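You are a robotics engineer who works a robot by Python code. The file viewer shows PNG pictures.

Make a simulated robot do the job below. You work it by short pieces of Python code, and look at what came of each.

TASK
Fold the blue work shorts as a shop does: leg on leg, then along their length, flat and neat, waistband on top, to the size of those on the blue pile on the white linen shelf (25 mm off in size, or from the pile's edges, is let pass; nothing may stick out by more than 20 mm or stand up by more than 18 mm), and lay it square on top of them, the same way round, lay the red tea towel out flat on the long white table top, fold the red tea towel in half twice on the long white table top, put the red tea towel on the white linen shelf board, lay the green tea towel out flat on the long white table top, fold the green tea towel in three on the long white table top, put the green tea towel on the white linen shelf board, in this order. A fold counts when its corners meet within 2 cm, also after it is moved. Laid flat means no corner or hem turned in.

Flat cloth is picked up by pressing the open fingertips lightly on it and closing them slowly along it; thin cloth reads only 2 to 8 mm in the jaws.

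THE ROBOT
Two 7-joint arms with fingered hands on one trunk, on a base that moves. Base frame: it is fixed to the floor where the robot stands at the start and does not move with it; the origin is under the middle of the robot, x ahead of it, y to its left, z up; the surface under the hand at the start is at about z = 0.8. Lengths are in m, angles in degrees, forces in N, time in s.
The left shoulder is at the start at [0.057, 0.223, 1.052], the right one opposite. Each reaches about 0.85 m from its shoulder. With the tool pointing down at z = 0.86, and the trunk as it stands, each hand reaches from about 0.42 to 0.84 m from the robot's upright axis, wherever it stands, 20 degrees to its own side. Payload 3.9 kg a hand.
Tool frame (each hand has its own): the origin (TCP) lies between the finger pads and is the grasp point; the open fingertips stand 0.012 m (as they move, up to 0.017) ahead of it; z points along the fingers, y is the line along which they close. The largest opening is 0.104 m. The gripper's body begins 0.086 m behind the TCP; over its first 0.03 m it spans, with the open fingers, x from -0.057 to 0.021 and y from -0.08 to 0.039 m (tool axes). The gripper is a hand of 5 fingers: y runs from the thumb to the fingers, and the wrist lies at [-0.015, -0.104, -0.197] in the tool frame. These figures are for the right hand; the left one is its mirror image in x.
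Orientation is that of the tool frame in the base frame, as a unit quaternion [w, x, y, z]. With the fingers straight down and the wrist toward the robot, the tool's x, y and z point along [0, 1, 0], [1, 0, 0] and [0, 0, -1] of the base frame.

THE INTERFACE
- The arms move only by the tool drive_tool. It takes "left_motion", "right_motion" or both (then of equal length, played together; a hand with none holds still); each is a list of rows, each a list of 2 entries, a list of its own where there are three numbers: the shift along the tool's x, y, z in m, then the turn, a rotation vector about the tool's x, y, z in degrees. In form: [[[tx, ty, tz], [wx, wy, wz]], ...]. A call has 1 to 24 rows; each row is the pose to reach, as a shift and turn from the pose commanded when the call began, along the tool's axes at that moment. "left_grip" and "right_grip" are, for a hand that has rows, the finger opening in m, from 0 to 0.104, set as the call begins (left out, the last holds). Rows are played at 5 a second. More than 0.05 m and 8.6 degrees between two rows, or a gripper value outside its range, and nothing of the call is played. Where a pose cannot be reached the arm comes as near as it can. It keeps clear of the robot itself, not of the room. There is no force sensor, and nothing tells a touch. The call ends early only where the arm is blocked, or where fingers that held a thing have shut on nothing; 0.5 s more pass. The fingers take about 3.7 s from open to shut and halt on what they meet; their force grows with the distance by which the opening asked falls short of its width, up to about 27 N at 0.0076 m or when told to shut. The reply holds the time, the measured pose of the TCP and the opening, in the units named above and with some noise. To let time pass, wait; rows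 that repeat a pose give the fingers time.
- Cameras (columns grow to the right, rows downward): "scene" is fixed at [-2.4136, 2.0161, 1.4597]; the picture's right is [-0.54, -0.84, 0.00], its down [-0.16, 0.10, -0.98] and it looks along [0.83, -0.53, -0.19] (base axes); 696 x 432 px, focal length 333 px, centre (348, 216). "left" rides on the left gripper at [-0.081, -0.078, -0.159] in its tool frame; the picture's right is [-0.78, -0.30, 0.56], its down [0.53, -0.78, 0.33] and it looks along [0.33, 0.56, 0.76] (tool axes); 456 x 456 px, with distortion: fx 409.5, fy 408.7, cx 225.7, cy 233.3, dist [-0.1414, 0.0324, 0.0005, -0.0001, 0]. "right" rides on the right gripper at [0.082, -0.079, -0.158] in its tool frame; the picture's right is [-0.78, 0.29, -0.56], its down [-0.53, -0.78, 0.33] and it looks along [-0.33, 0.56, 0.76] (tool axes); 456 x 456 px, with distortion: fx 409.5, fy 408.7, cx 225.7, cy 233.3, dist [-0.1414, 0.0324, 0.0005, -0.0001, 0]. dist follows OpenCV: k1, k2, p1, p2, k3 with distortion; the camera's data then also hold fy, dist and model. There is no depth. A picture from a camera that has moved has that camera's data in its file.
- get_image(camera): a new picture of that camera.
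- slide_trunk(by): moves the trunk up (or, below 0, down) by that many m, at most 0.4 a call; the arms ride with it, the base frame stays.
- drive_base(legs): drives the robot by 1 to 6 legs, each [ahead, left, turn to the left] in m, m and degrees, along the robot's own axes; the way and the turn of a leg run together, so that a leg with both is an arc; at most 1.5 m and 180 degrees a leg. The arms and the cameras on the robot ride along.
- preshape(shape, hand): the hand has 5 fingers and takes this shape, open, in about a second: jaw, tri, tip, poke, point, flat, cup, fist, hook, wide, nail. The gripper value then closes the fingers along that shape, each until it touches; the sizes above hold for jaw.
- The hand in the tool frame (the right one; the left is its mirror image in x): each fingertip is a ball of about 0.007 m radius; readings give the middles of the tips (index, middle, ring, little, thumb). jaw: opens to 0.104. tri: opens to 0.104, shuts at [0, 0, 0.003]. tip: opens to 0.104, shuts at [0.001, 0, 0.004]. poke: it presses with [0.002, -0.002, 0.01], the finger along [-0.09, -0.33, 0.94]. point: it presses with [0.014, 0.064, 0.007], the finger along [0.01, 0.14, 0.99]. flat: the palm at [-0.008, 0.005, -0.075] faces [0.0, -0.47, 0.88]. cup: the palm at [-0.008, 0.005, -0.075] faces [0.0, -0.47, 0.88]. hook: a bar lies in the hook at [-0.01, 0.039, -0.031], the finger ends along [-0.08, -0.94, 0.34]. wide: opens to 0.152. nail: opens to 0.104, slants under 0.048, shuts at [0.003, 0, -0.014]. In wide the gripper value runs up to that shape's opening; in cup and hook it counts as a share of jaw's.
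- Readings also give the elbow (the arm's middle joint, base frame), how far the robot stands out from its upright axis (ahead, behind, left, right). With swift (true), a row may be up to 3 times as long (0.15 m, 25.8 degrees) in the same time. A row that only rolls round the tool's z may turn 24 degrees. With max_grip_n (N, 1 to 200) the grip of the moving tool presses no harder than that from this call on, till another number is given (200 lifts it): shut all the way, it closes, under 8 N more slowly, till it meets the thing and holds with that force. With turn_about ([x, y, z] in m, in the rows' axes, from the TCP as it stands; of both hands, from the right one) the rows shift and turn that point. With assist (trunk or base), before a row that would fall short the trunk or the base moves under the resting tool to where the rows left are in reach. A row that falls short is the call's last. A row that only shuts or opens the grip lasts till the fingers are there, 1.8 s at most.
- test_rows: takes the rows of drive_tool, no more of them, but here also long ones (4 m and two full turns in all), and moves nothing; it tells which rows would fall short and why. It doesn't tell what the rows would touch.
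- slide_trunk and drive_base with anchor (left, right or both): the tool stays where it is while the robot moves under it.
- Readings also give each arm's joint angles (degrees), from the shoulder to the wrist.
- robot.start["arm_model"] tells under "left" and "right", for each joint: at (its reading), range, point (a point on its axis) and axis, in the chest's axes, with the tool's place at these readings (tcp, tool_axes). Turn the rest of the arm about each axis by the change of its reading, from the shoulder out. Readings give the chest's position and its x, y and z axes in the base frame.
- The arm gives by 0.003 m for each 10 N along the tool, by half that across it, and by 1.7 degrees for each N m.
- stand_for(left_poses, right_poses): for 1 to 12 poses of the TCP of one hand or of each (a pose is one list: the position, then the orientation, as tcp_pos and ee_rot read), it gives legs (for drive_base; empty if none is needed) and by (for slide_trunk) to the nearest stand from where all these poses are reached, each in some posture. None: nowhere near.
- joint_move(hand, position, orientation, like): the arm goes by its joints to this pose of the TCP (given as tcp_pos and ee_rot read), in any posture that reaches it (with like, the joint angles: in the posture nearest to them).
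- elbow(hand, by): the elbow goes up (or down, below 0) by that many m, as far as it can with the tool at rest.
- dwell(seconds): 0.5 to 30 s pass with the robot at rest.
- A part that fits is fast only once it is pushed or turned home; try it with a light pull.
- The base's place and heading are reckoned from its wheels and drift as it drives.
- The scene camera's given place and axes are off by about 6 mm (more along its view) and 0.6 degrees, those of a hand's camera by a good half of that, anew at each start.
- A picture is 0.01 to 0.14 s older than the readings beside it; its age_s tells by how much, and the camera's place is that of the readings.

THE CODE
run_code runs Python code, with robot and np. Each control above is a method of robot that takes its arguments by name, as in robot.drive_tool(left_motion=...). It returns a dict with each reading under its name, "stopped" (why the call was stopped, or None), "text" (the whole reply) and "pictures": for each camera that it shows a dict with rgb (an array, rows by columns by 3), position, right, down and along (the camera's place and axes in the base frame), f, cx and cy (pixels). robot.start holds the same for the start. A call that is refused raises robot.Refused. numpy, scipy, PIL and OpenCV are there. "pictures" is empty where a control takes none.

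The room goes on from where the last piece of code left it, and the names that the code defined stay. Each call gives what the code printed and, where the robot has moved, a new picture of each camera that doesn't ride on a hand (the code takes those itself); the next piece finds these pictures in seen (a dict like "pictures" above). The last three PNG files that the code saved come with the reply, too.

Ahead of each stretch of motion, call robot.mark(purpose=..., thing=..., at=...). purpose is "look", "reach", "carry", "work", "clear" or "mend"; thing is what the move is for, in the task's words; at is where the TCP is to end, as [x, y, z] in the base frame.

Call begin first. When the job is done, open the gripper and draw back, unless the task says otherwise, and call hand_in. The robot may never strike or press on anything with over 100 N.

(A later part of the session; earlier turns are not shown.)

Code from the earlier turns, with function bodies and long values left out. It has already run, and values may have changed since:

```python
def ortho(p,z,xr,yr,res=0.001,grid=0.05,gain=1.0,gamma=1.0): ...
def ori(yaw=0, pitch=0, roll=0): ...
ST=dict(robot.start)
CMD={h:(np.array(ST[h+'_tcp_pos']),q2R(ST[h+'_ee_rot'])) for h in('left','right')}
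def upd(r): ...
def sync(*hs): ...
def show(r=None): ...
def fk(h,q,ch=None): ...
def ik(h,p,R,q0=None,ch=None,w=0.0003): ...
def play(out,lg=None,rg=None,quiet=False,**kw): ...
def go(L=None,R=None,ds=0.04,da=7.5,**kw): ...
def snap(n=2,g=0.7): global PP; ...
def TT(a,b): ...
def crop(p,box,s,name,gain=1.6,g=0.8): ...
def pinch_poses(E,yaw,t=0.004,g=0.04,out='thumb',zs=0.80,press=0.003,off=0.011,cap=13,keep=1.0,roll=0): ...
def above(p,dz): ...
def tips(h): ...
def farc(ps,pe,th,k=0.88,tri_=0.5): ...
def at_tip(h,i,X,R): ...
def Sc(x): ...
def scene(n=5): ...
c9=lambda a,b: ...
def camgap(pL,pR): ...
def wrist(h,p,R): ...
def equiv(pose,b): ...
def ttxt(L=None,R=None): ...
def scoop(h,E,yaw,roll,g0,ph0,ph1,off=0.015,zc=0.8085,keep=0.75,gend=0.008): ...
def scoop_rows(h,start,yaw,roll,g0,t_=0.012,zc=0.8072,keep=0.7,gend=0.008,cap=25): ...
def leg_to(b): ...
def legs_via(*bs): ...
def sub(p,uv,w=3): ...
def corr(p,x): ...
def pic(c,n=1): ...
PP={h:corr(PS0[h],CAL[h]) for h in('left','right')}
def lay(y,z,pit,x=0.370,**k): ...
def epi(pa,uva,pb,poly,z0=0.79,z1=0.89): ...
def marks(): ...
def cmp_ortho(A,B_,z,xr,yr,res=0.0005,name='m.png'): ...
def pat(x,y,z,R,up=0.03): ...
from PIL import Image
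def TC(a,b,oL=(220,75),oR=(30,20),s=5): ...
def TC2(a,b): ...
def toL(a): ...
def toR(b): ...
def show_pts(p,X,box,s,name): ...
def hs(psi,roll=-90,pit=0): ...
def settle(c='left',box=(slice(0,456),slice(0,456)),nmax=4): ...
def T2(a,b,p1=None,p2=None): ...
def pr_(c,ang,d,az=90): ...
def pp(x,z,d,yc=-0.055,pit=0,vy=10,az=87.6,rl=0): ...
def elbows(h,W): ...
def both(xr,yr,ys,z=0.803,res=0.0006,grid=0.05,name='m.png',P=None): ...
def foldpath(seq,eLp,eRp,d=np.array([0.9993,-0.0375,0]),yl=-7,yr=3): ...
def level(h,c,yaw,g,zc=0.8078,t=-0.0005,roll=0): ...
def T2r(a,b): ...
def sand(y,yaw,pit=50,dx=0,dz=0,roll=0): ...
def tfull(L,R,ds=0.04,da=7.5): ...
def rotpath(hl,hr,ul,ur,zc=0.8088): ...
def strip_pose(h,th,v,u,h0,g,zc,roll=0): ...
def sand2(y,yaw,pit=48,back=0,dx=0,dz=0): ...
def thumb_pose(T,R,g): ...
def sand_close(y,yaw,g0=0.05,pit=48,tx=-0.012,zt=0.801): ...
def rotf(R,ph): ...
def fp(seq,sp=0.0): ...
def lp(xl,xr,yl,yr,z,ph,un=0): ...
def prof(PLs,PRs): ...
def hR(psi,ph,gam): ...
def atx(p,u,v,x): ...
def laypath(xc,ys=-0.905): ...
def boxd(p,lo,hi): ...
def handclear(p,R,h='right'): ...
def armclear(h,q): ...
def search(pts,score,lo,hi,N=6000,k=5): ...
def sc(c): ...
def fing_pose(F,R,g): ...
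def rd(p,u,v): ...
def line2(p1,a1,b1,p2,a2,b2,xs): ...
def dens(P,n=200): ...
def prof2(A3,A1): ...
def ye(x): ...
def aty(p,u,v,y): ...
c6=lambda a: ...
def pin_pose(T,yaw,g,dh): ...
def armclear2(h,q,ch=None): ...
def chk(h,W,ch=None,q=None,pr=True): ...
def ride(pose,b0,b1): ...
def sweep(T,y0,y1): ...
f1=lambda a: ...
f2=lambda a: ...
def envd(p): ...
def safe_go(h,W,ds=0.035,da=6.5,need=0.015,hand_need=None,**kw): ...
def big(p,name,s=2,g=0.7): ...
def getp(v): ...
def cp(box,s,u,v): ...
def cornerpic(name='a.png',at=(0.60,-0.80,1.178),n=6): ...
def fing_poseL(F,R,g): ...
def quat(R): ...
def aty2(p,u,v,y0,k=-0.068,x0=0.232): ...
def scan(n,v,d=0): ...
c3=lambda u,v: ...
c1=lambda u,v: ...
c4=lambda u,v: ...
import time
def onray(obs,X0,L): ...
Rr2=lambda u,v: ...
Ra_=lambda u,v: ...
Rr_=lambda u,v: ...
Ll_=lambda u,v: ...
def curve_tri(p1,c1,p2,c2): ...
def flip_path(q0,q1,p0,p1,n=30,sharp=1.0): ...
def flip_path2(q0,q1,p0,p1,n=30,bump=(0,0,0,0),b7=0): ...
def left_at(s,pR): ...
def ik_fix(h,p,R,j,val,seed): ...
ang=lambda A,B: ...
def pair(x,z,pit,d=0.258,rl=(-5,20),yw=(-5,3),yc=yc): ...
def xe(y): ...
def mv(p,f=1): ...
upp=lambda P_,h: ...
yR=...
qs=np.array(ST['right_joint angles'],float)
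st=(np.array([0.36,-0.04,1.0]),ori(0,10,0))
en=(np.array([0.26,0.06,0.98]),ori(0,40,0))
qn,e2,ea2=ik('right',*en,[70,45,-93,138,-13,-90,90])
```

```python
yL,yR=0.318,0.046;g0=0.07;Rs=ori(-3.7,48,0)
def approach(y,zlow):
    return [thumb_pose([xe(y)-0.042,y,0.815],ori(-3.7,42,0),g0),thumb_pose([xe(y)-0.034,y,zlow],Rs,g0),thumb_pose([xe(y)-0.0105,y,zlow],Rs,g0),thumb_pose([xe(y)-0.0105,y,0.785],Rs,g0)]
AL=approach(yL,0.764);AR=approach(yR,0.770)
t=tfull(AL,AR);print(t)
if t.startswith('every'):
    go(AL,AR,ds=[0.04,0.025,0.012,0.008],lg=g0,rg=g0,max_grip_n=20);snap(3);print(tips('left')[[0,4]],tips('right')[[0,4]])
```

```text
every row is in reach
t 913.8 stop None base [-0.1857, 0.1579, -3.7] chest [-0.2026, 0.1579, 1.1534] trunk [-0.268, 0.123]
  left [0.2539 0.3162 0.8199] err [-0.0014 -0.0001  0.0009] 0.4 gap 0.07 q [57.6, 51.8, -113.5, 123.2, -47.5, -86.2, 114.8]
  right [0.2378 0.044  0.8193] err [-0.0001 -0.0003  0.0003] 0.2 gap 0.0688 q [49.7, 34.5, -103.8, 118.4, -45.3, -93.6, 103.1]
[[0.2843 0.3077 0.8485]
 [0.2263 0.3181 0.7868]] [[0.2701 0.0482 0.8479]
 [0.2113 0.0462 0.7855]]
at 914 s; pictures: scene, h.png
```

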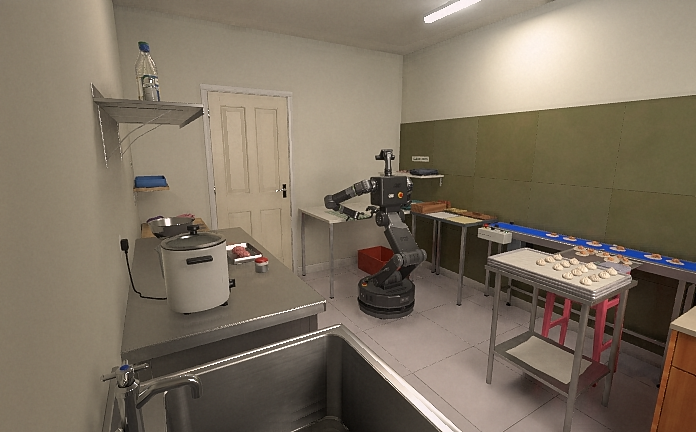

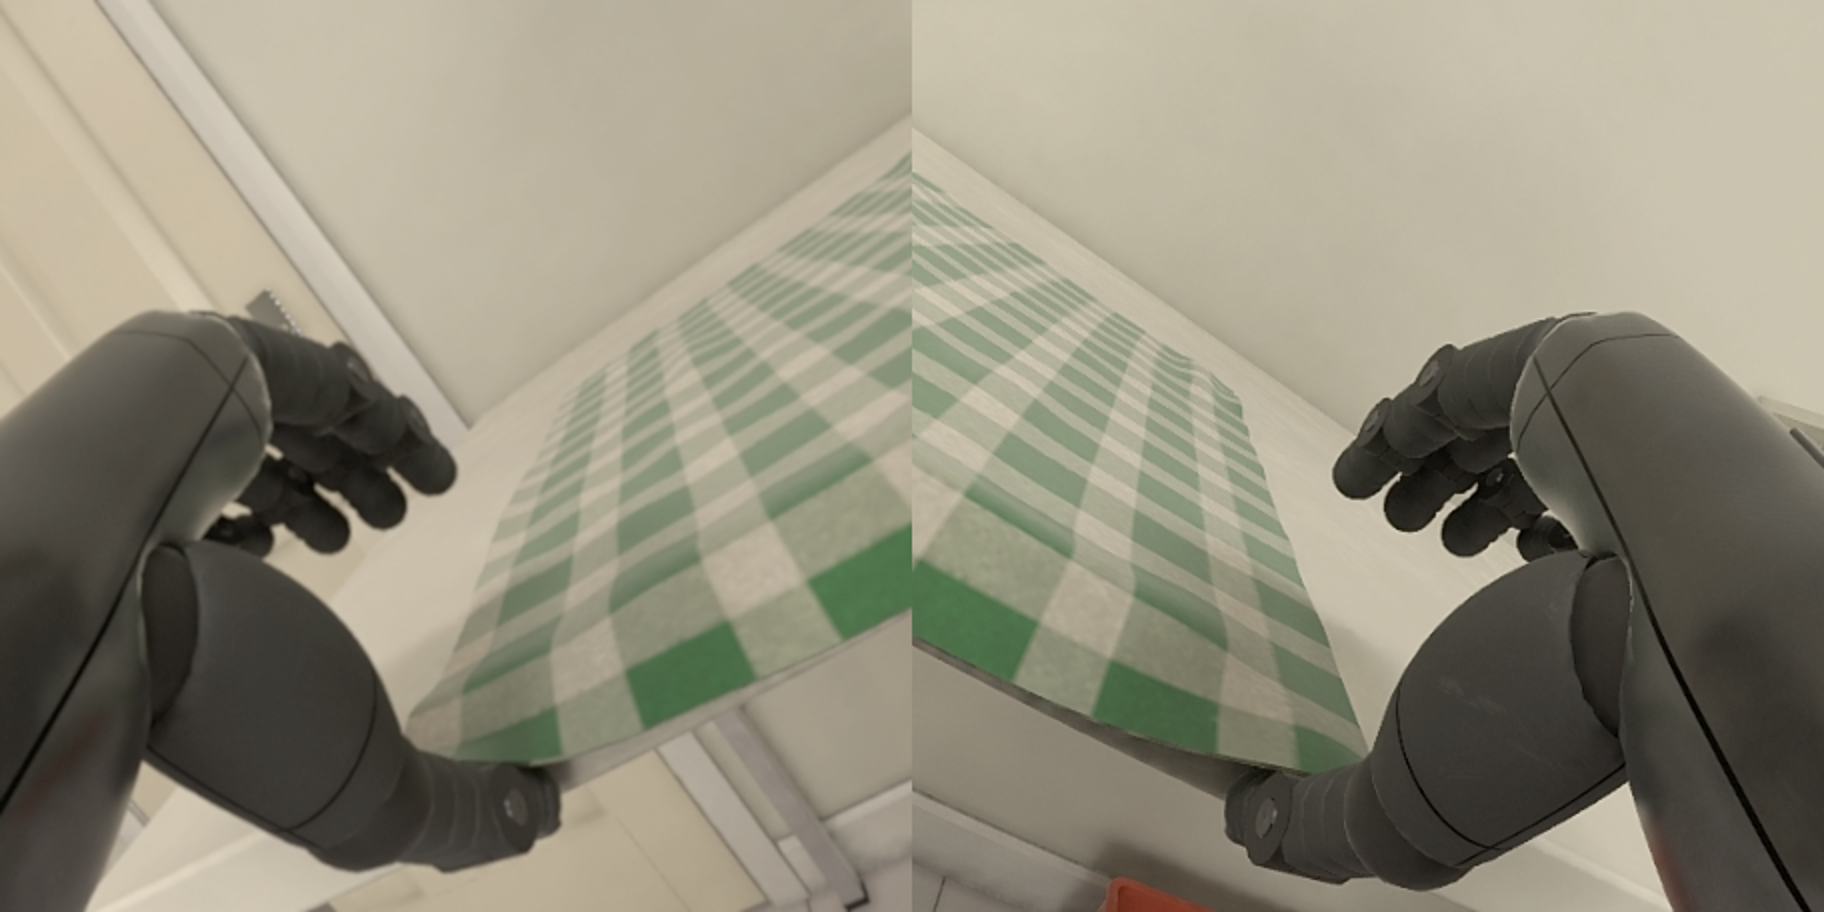

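```python
def close_rows(y,g0,R,x0=-0.0105,x1=-0.0105,z0=0.785,z1=0.802):
    n=int(np.ceil(g0/0.0056));rows=[]
    for i in range(1,n+3):
        g=max(g0-0.0056*i,0.001);f=min(i/5,1)
        rows.append(thumb_pose([xe(y)+x0+(x1-x0)*f,y,z0+(z1-z0)*f],R,g))
    return rows
robot.mark(purpose='reach',thing='green tea towel',at=[xe(yR)-0.006,yR,0.81])
play({'left':close_rows(yL,g0,Rs,x0=-0.0095,x1=-0.0095),'right':close_rows(yR,g0,Rs)},lg=0,rg=0,max_grip_n=20);time.sleep(0.3);snap(3);print(tips('left')[[0,4]],tips('right')[[0,4]])
```

```text
t 917.3 stop None base [-0.1857, 0.1579, -3.7] chest [-0.2029, 0.1577, 1.1531] trunk [-0.268, 0.123]
  left [0.2315 0.3177 0.8117] err [-0.0018 -0.0001  0.0014] 0.3 gap 0.0 q [54.4, 52.1, -114.4, 124.3, -51.1, -88.6, 114.7]
  right [0.2143 0.046  0.8107] err [-0.0006  0.0002  0.0004] 0.2 gap 0.0 q [47.7, 34.1, -106.1, 119.4, -48.3, -96.5, 103.3]
[[0.236  0.3146 0.8106]
 [0.2293 0.3194 0.803 ]] [[0.2196 0.0542 0.8105]
 [0.2136 0.0461 0.8039]]
at 918 s; pictures: scene, h.png
```

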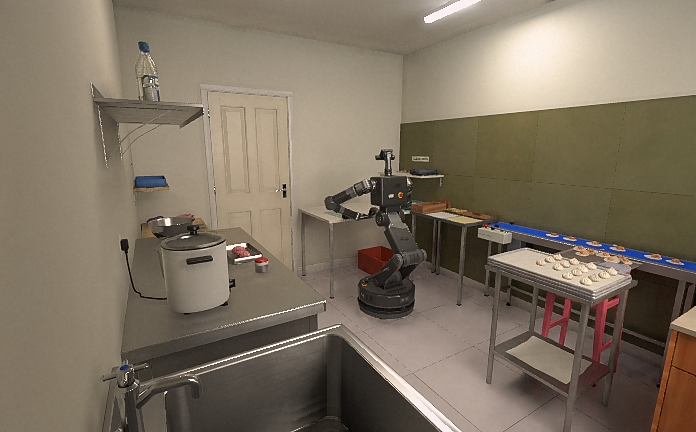

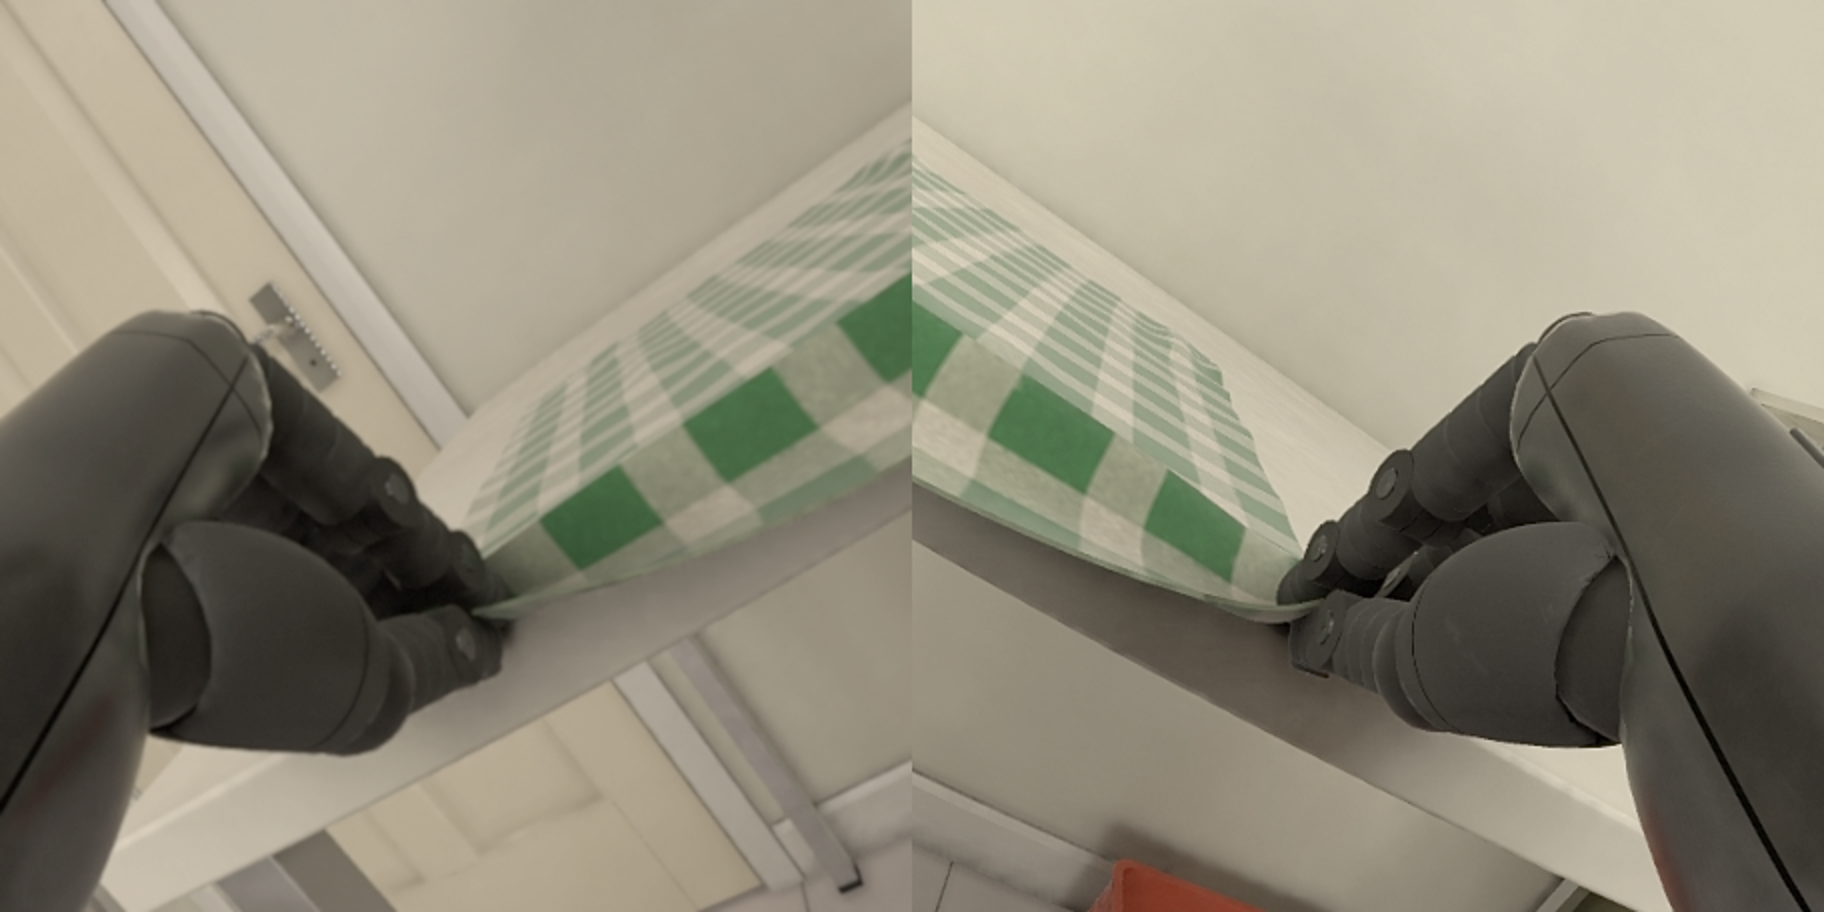

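```python
SL=np.array([0.2315,0.3177]);SR=np.array([0.2143,0.046]);EL=np.array([0.484,0.3002]);ER=np.array([0.464,0.0287])
prof_=[(0.10,0.842,42),(0.28,0.888,28),(0.5,0.925,8),(0.72,0.89,-10),(0.88,0.85,-18),(0.95,0.832,-20)]
def fpose(S,E,f,z,pit,yaw=-4): return (np.r_[S+(E-S)*f,z],ori(yaw,pit,0))
FLs=[fpose(SL,EL,*a) for a in prof_];FRs=[fpose(SR,ER,*a) for a in prof_]
t=tfull(FLs,FRs);print(t)
if t.startswith('every'):
    robot.mark(purpose='work',thing='green tea towel',at=[0.474,0.165,0.828])
    go(FLs,FRs,ds=0.022,da=6);snap(4)
    A_=np.array(ortho(PP['left'],0.804,(0.33,0.70),(-0.04,0.38),0.0005,0.05,gamma=0.7));B_=np.array(ortho(PP['right'],0.804,(0.33,0.70),(-0.04,0.38),0.0005,0.05,gamma=0.7))
    Image.fromarray(np.concatenate([A_,B_],1)).save('m.png')
```

```text
every row is in reach
t 922.1 stop None base [-0.1857, 0.1579, -3.7] chest [-0.2, 0.1576, 1.1541] trunk [-0.268, 0.123]
  left [0.4704 0.3008 0.8322] err [-0.001  -0.0003  0.0002] 0.2 gap 0.0 q [85.4, 18.7, -94.1, 44.1, 81.7, -64.7, 27.3]
  right [0.4522 0.0294 0.8327] err [ 0.0007 -0.0002  0.0007] 0.3 gap 0.0 q [77.9, 6.4, -71.6, 39.0, 58.4, -73.5, 32.4]
at 922 s; pictures: scene, h.png, m.png
```

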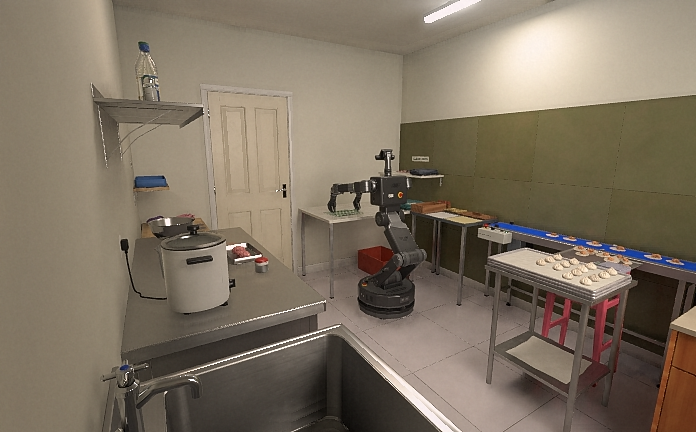

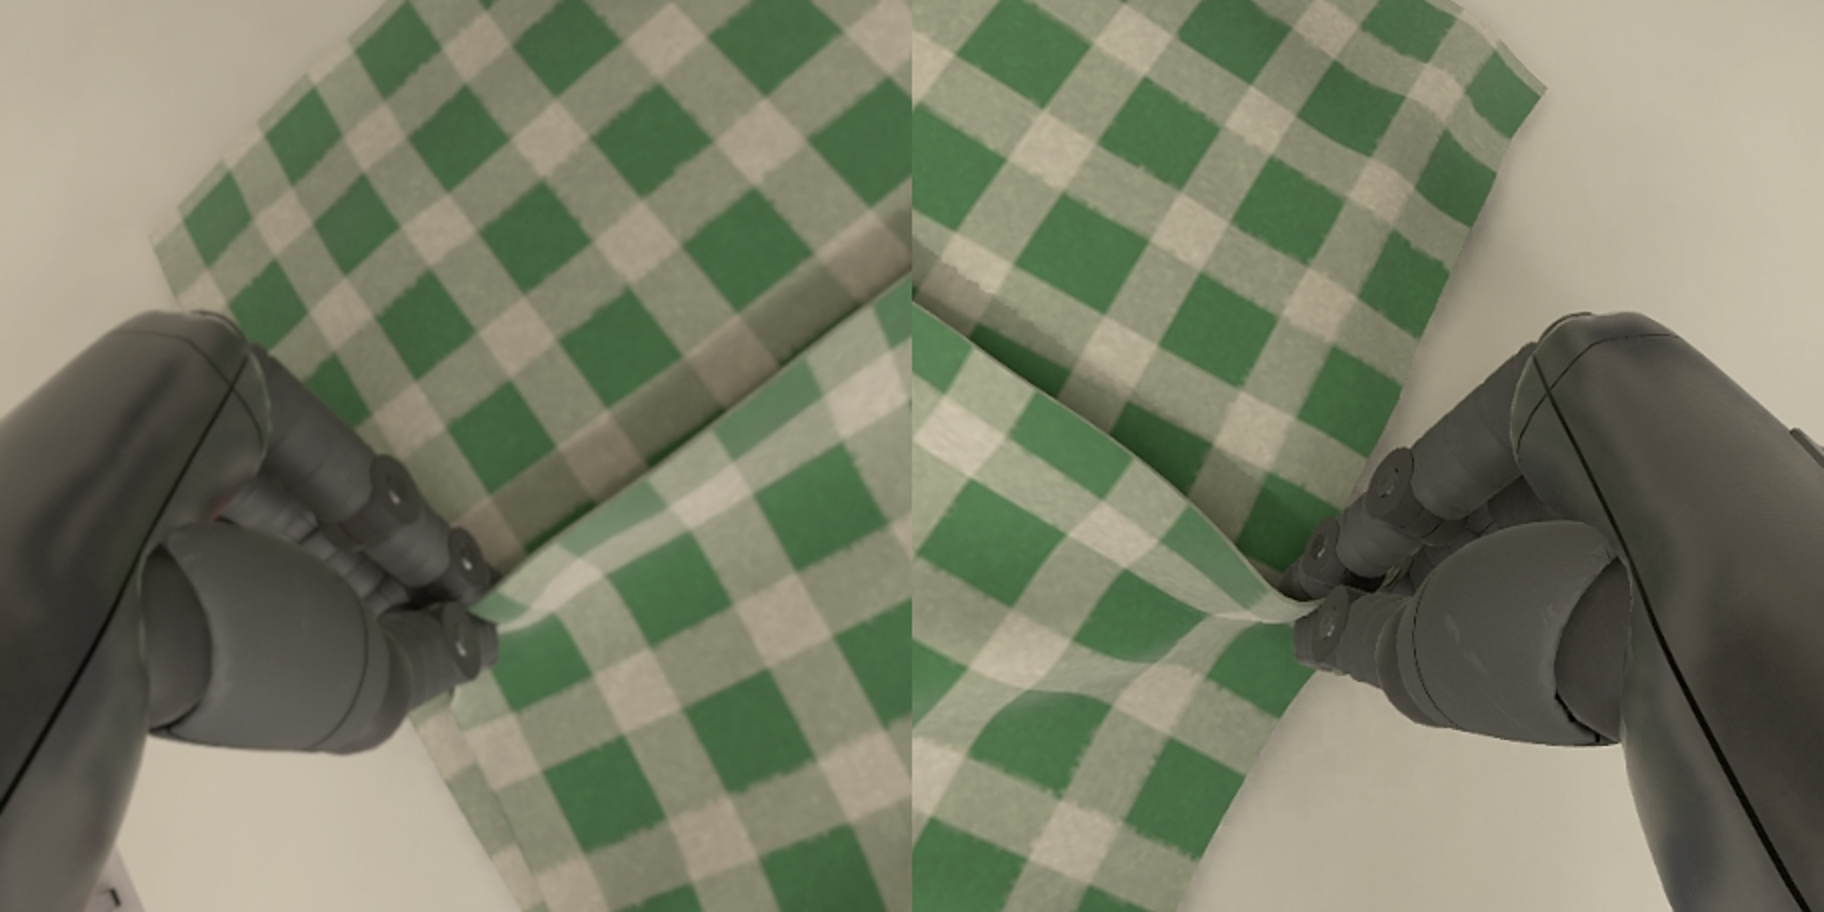

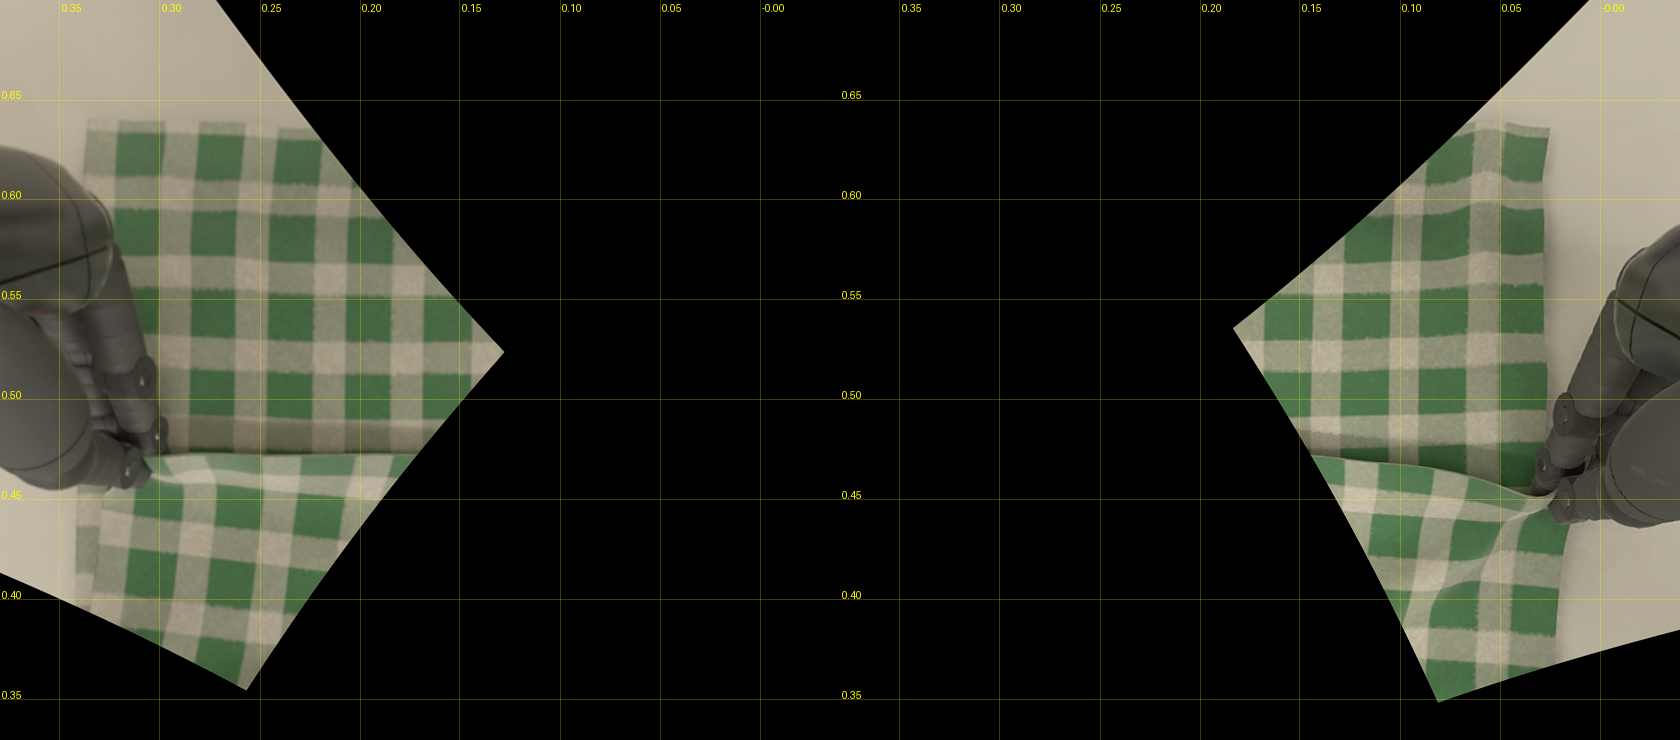

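```python
a=[(np.array([0.466,0.312,0.842]),ori(-2,-20,0)),(np.array([0.471,0.3205,0.83]),ori(0,-21,0))]
b=[(np.array([0.458,0.0405,0.842]),ori(-2,-20,0)),(np.array([0.469,0.0485,0.83]),ori(0,-21,0))]
t=tfull(a,b);print(t)
def dual(xr,yr,z=0.804,res=0.0005):
    A_=np.array(ortho(PP['left'],z,xr,yr,res,0.05,gamma=0.7));B_=np.array(ortho(PP['right'],z,xr,yr,res,0.05,gamma=0.7))
    Image.fromarray(np.concatenate([A_,B_],1)).save('m.png')
if t.startswith('every'):
    go(a,b,ds=0.007);snap(4);dual((0.33,0.70),(-0.02,0.40))
```

```text
every row is in reach
t 925.8 stop None base [-0.1857, 0.1579, -3.7] chest [-0.1994, 0.1581, 1.1536] trunk [-0.268, 0.123]
  left [0.4692 0.3199 0.8299] err [-0.0018 -0.0006 -0.0001] 0.3 gap 0.0 q [85.2, 20.5, -93.8, 44.3, 81.4, -65.8, 29.7]
  right [0.4685 0.0481 0.8299] err [-0.0005 -0.0004 -0.0001] 0.3 gap 0.0 q [82.1, -11.5, -31.0, 4.7, 25.1, -67.5, 11.6]
at 926 s; pictures: scene, h.png, m.png
```

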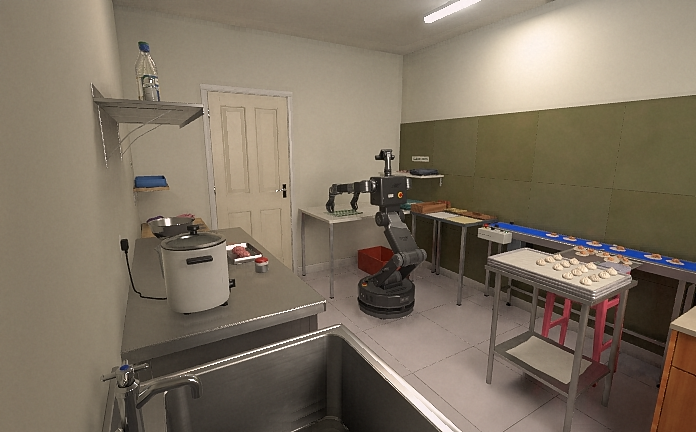

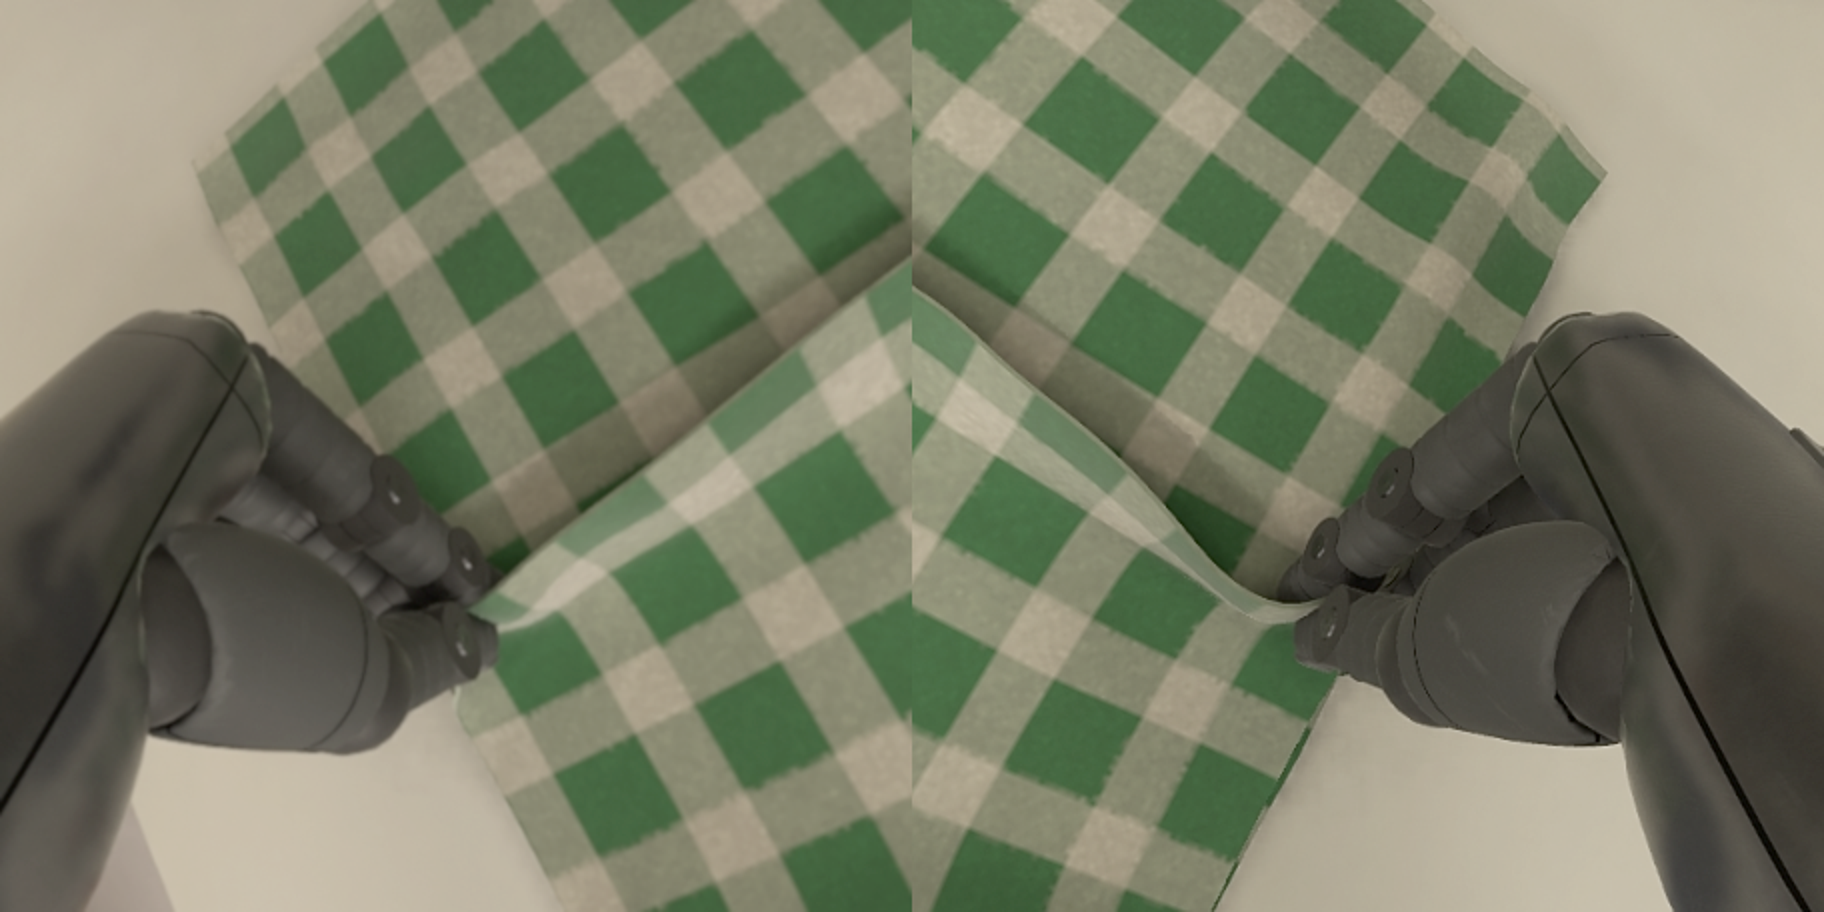

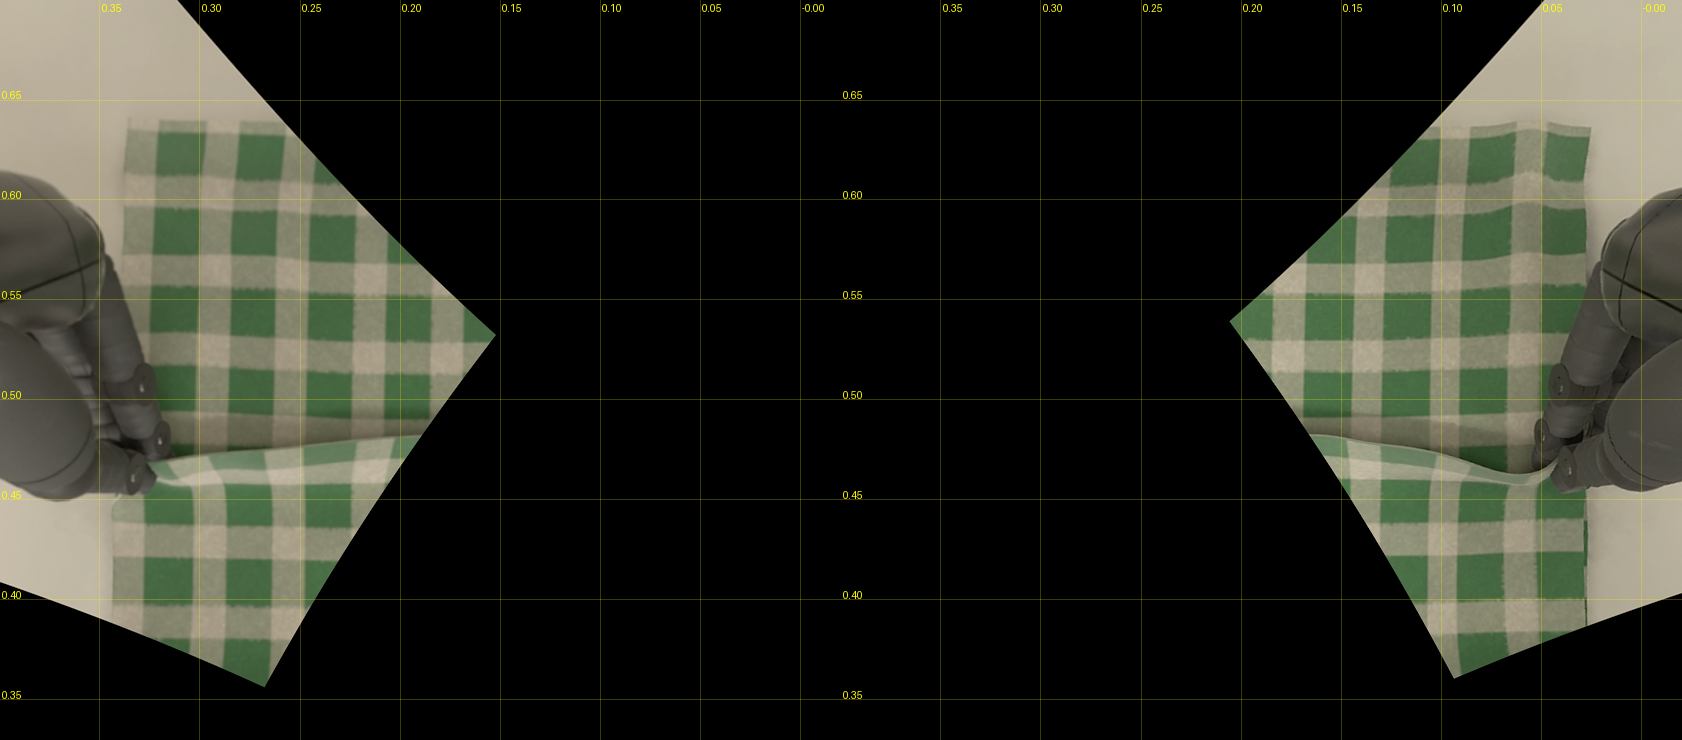

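```python
a=[(np.array([0.437,0.319,0.868]),ori(0,-15,0)),(np.array([0.4585,0.319,0.83]),ori(0,-22,0))]
b=[(np.array([0.431,0.047,0.868]),ori(0,-15,0)),(np.array([0.452,0.047,0.83]),ori(0,-22,0))]
t=tfull(a,b);print(t)
if t.startswith('every'):
    go(a,b,ds=0.012);snap(4);dual((0.30,0.68),(-0.02,0.40),z=0.805)
```

```text
right hand would fall short: row 1 (row 1: joint 4 at its end (1 is at the shoulder); short by 0.024 m and 3.0 degrees; another posture of the arm reaches the last pose; with assist the robot looks for a place from which the rows are in reach)
at 926 s; pictures: scene
```

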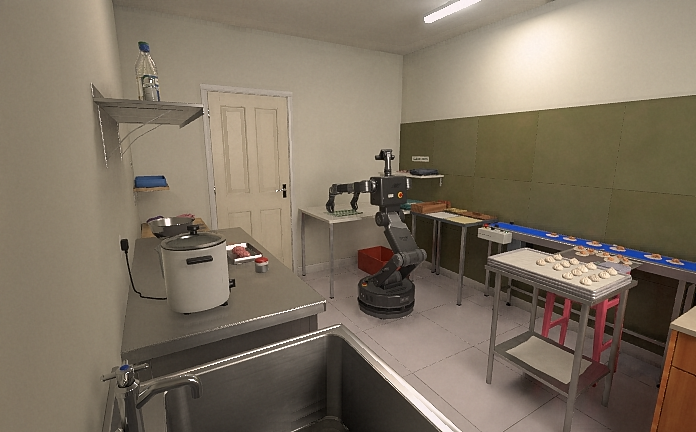

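```python
qs=np.array(ST['right_joint angles'],float)
tg=(np.array([0.462,0.048,0.836]),ori(0,-20,0))
for seed in([77.9,6.4,-71.6,39.0,58.4,-73.5,32.4],[75,-3,-40,35,30,-80,20]):
    qn,e,ea=ik('right',*tg,seed);print(qn,e,ea)
    for s_ in np.linspace(0,1,6):
        p,R_,_=fk('right',qs+(qn-qs)*s_);print('  ',p.round(4),ang(R_,tg[1]).round(1))
print(tfull(None,[(CMD['right'][0]+[0.003,0,-0.0],CMD['right'][1]),tg]))
```

```text
[ 80.  -0. -71.  28.  60. -71.  24.] 0.0 0.0
   [0.4676 0.0487 0.8315] 1.1
   [0.4799 0.0415 0.845 ] 2.0
   [0.486  0.0392 0.8536] 3.4
   [0.4855 0.0405 0.8556] 3.5
   [0.4781 0.0439 0.8504] 2.5
   [0.4634 0.0473 0.8376] 0.5
[ 74.  -4. -40.  28.  31. -77.  18.] 0.0 0.0
   [0.4676 0.0487 0.8315] 1.1
   [0.4704 0.0465 0.8345] 0.8
   [0.4713 0.0452 0.8367] 0.7
   [0.4702 0.0447 0.8381] 0.5
   [0.4672 0.0451 0.8385] 0.2
   [0.4623 0.0463 0.838 ] 0.3
right hand would fall short: row 1 (row 1: the arm is stretched; short by 0.005 m and 0.0 degrees; another posture of the arm reaches the last pose; with assist the robot looks for a place from which the rows are in reach)
at 926 s; pictures: scene
```

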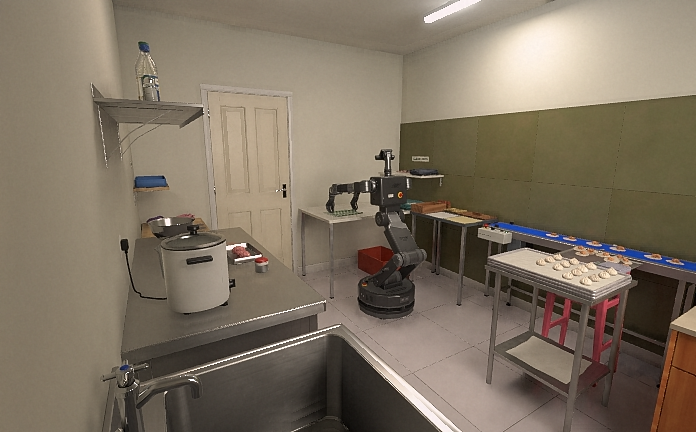

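```python
tg=(np.array([0.459,0.0475,0.839]),ori(0,-20,0))
qn,e,ea=ik('right',*tg,[75,-3,-40,35,30,-80,20]);print(qn,e,ea)
try:
    r=robot.joint_move(hand='right',position=tg[0].tolist(),orientation=list(quat(tg[1])),like=[float(x) for x in qn]);upd(r);sync('right');show()
    t=tfull(a,b);print(t)
    if t.startswith('every'):
        go(a,b,ds=0.012);snap(4);dual((0.30,0.68),(-0.02,0.40),z=0.805)
except robot.Refused as e: print('refused',e)
```

```text
[ 73.  -3. -40.  31.  30. -78.  19.] 0.0 0.0
t 927.9 stop None base [-0.1857, 0.1579, -3.7] chest [-0.1992, 0.1579, 1.1524] trunk [-0.268, 0.123]
  left [0.4699 0.3201 0.8301] err [-0.0011 -0.0004  0.0001] 0.2 gap 0.0 q [86.2, 20.4, -96.1, 44.2, 83.5, -65.1, 29.8]
  right [0.4595 0.0478 0.8395] err [0. 0. 0.] 0.0 gap 0.0 q [75.0, -1.2, -50.1, 31.7, 40.2, -77.4, 22.0]
every row is in reach
t 930.8 stop None base [-0.1857, 0.1579, -3.7] chest [-0.1992, 0.158, 1.1524] trunk [-0.268, 0.123]
  left [0.4572 0.3188 0.8302] err [-0.0013 -0.0002  0.0002] 0.2 gap 0.0 q [86.0, 22.3, -95.3, 48.7, 82.1, -66.7, 32.2]
  right [0.4521 0.047  0.8301] err [0.0001 0.     0.0001] 0.2 gap 0.0 q [74.0, -1.2, -49.6, 31.7, 40.0, -78.2, 21.8]
at 931 s; pictures: scene, h.png, m.png
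```

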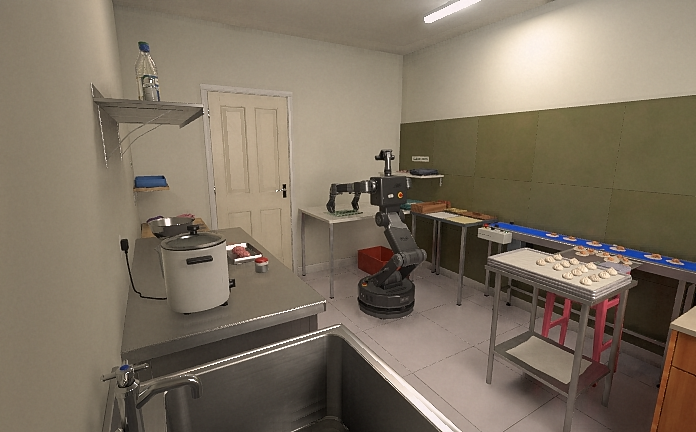

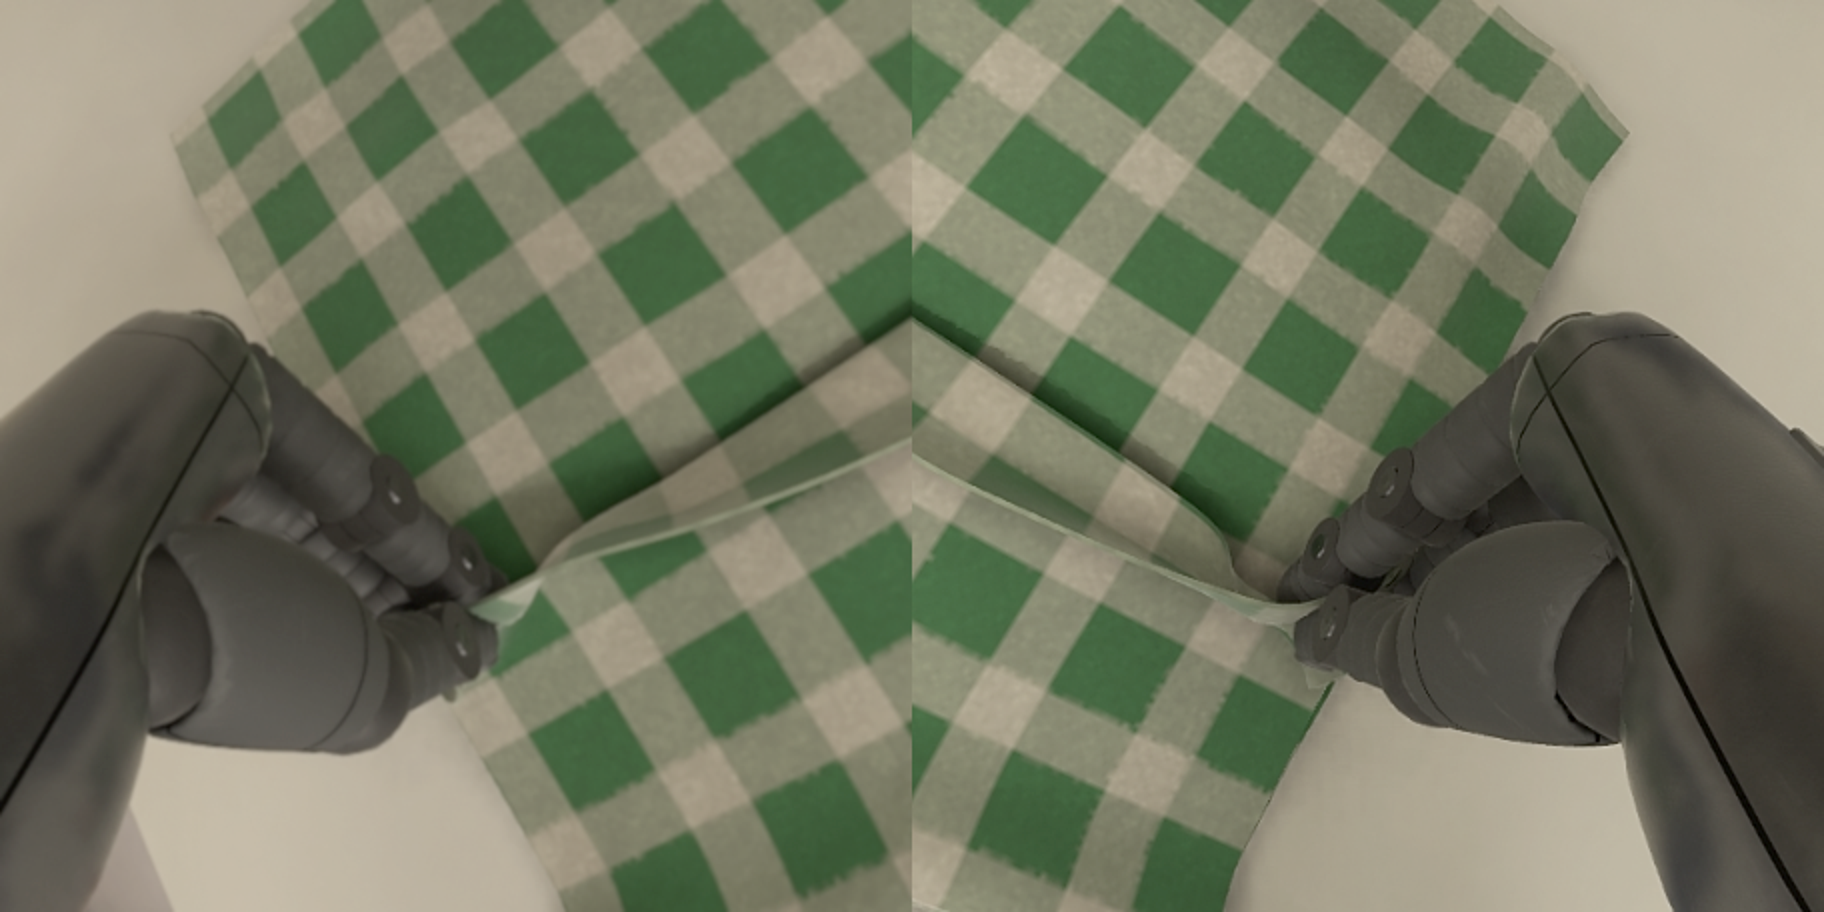

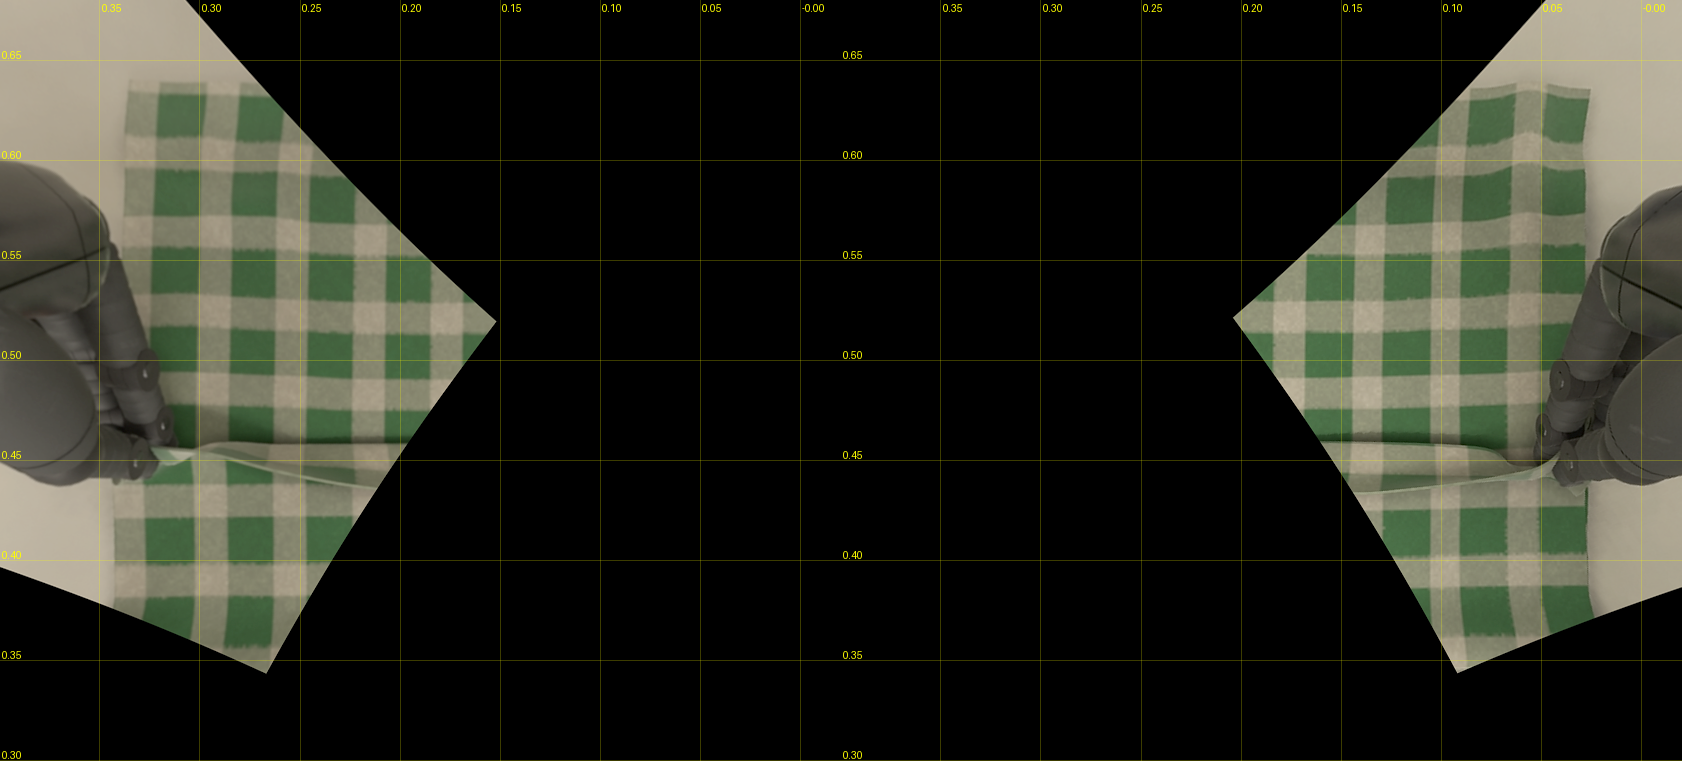

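```python
pp_=[(0.435,0.865,-15),(0.395,0.90,-3),(0.345,0.926,10),(0.305,0.902,22),(0.345,0.92,6),(0.395,0.892,-10),(0.432,0.853,-18),(0.451,0.833,-22)]
a=[(np.array([x+0.002,0.3195,z]),ori(0,p_,0)) for x,z,p_ in pp_];b=[(np.array([x-0.002,0.0475,z]),ori(0,p_,0)) for x,z,p_ in pp_]
t=tfull(a,b);print(t)
if t.startswith('every'):
    go(a,b,ds=0.02,da=6);snap(4);dual((0.30,0.68),(-0.02,0.40),z=0.805)
```

```text
every row is in reach
t 936.4 stop None base [-0.1857, 0.1579, -3.7] chest [-0.2, 0.1579, 1.1543] trunk [-0.268, 0.123]
  left [0.4514 0.3194 0.8331] err [-0.0016 -0.0001  0.0001] 0.3 gap 0.0 q [87.0, 23.7, -97.7, 51.6, 83.3, -65.7, 33.9]
  right [0.4483 0.0471 0.8325] err [-0.0007 -0.0004 -0.0005] 0.3 gap 0.0 q [73.2, -0.2, -50.1, 34.3, 40.4, -79.0, 22.6]
at 937 s; pictures: scene, h.png, m.png
```

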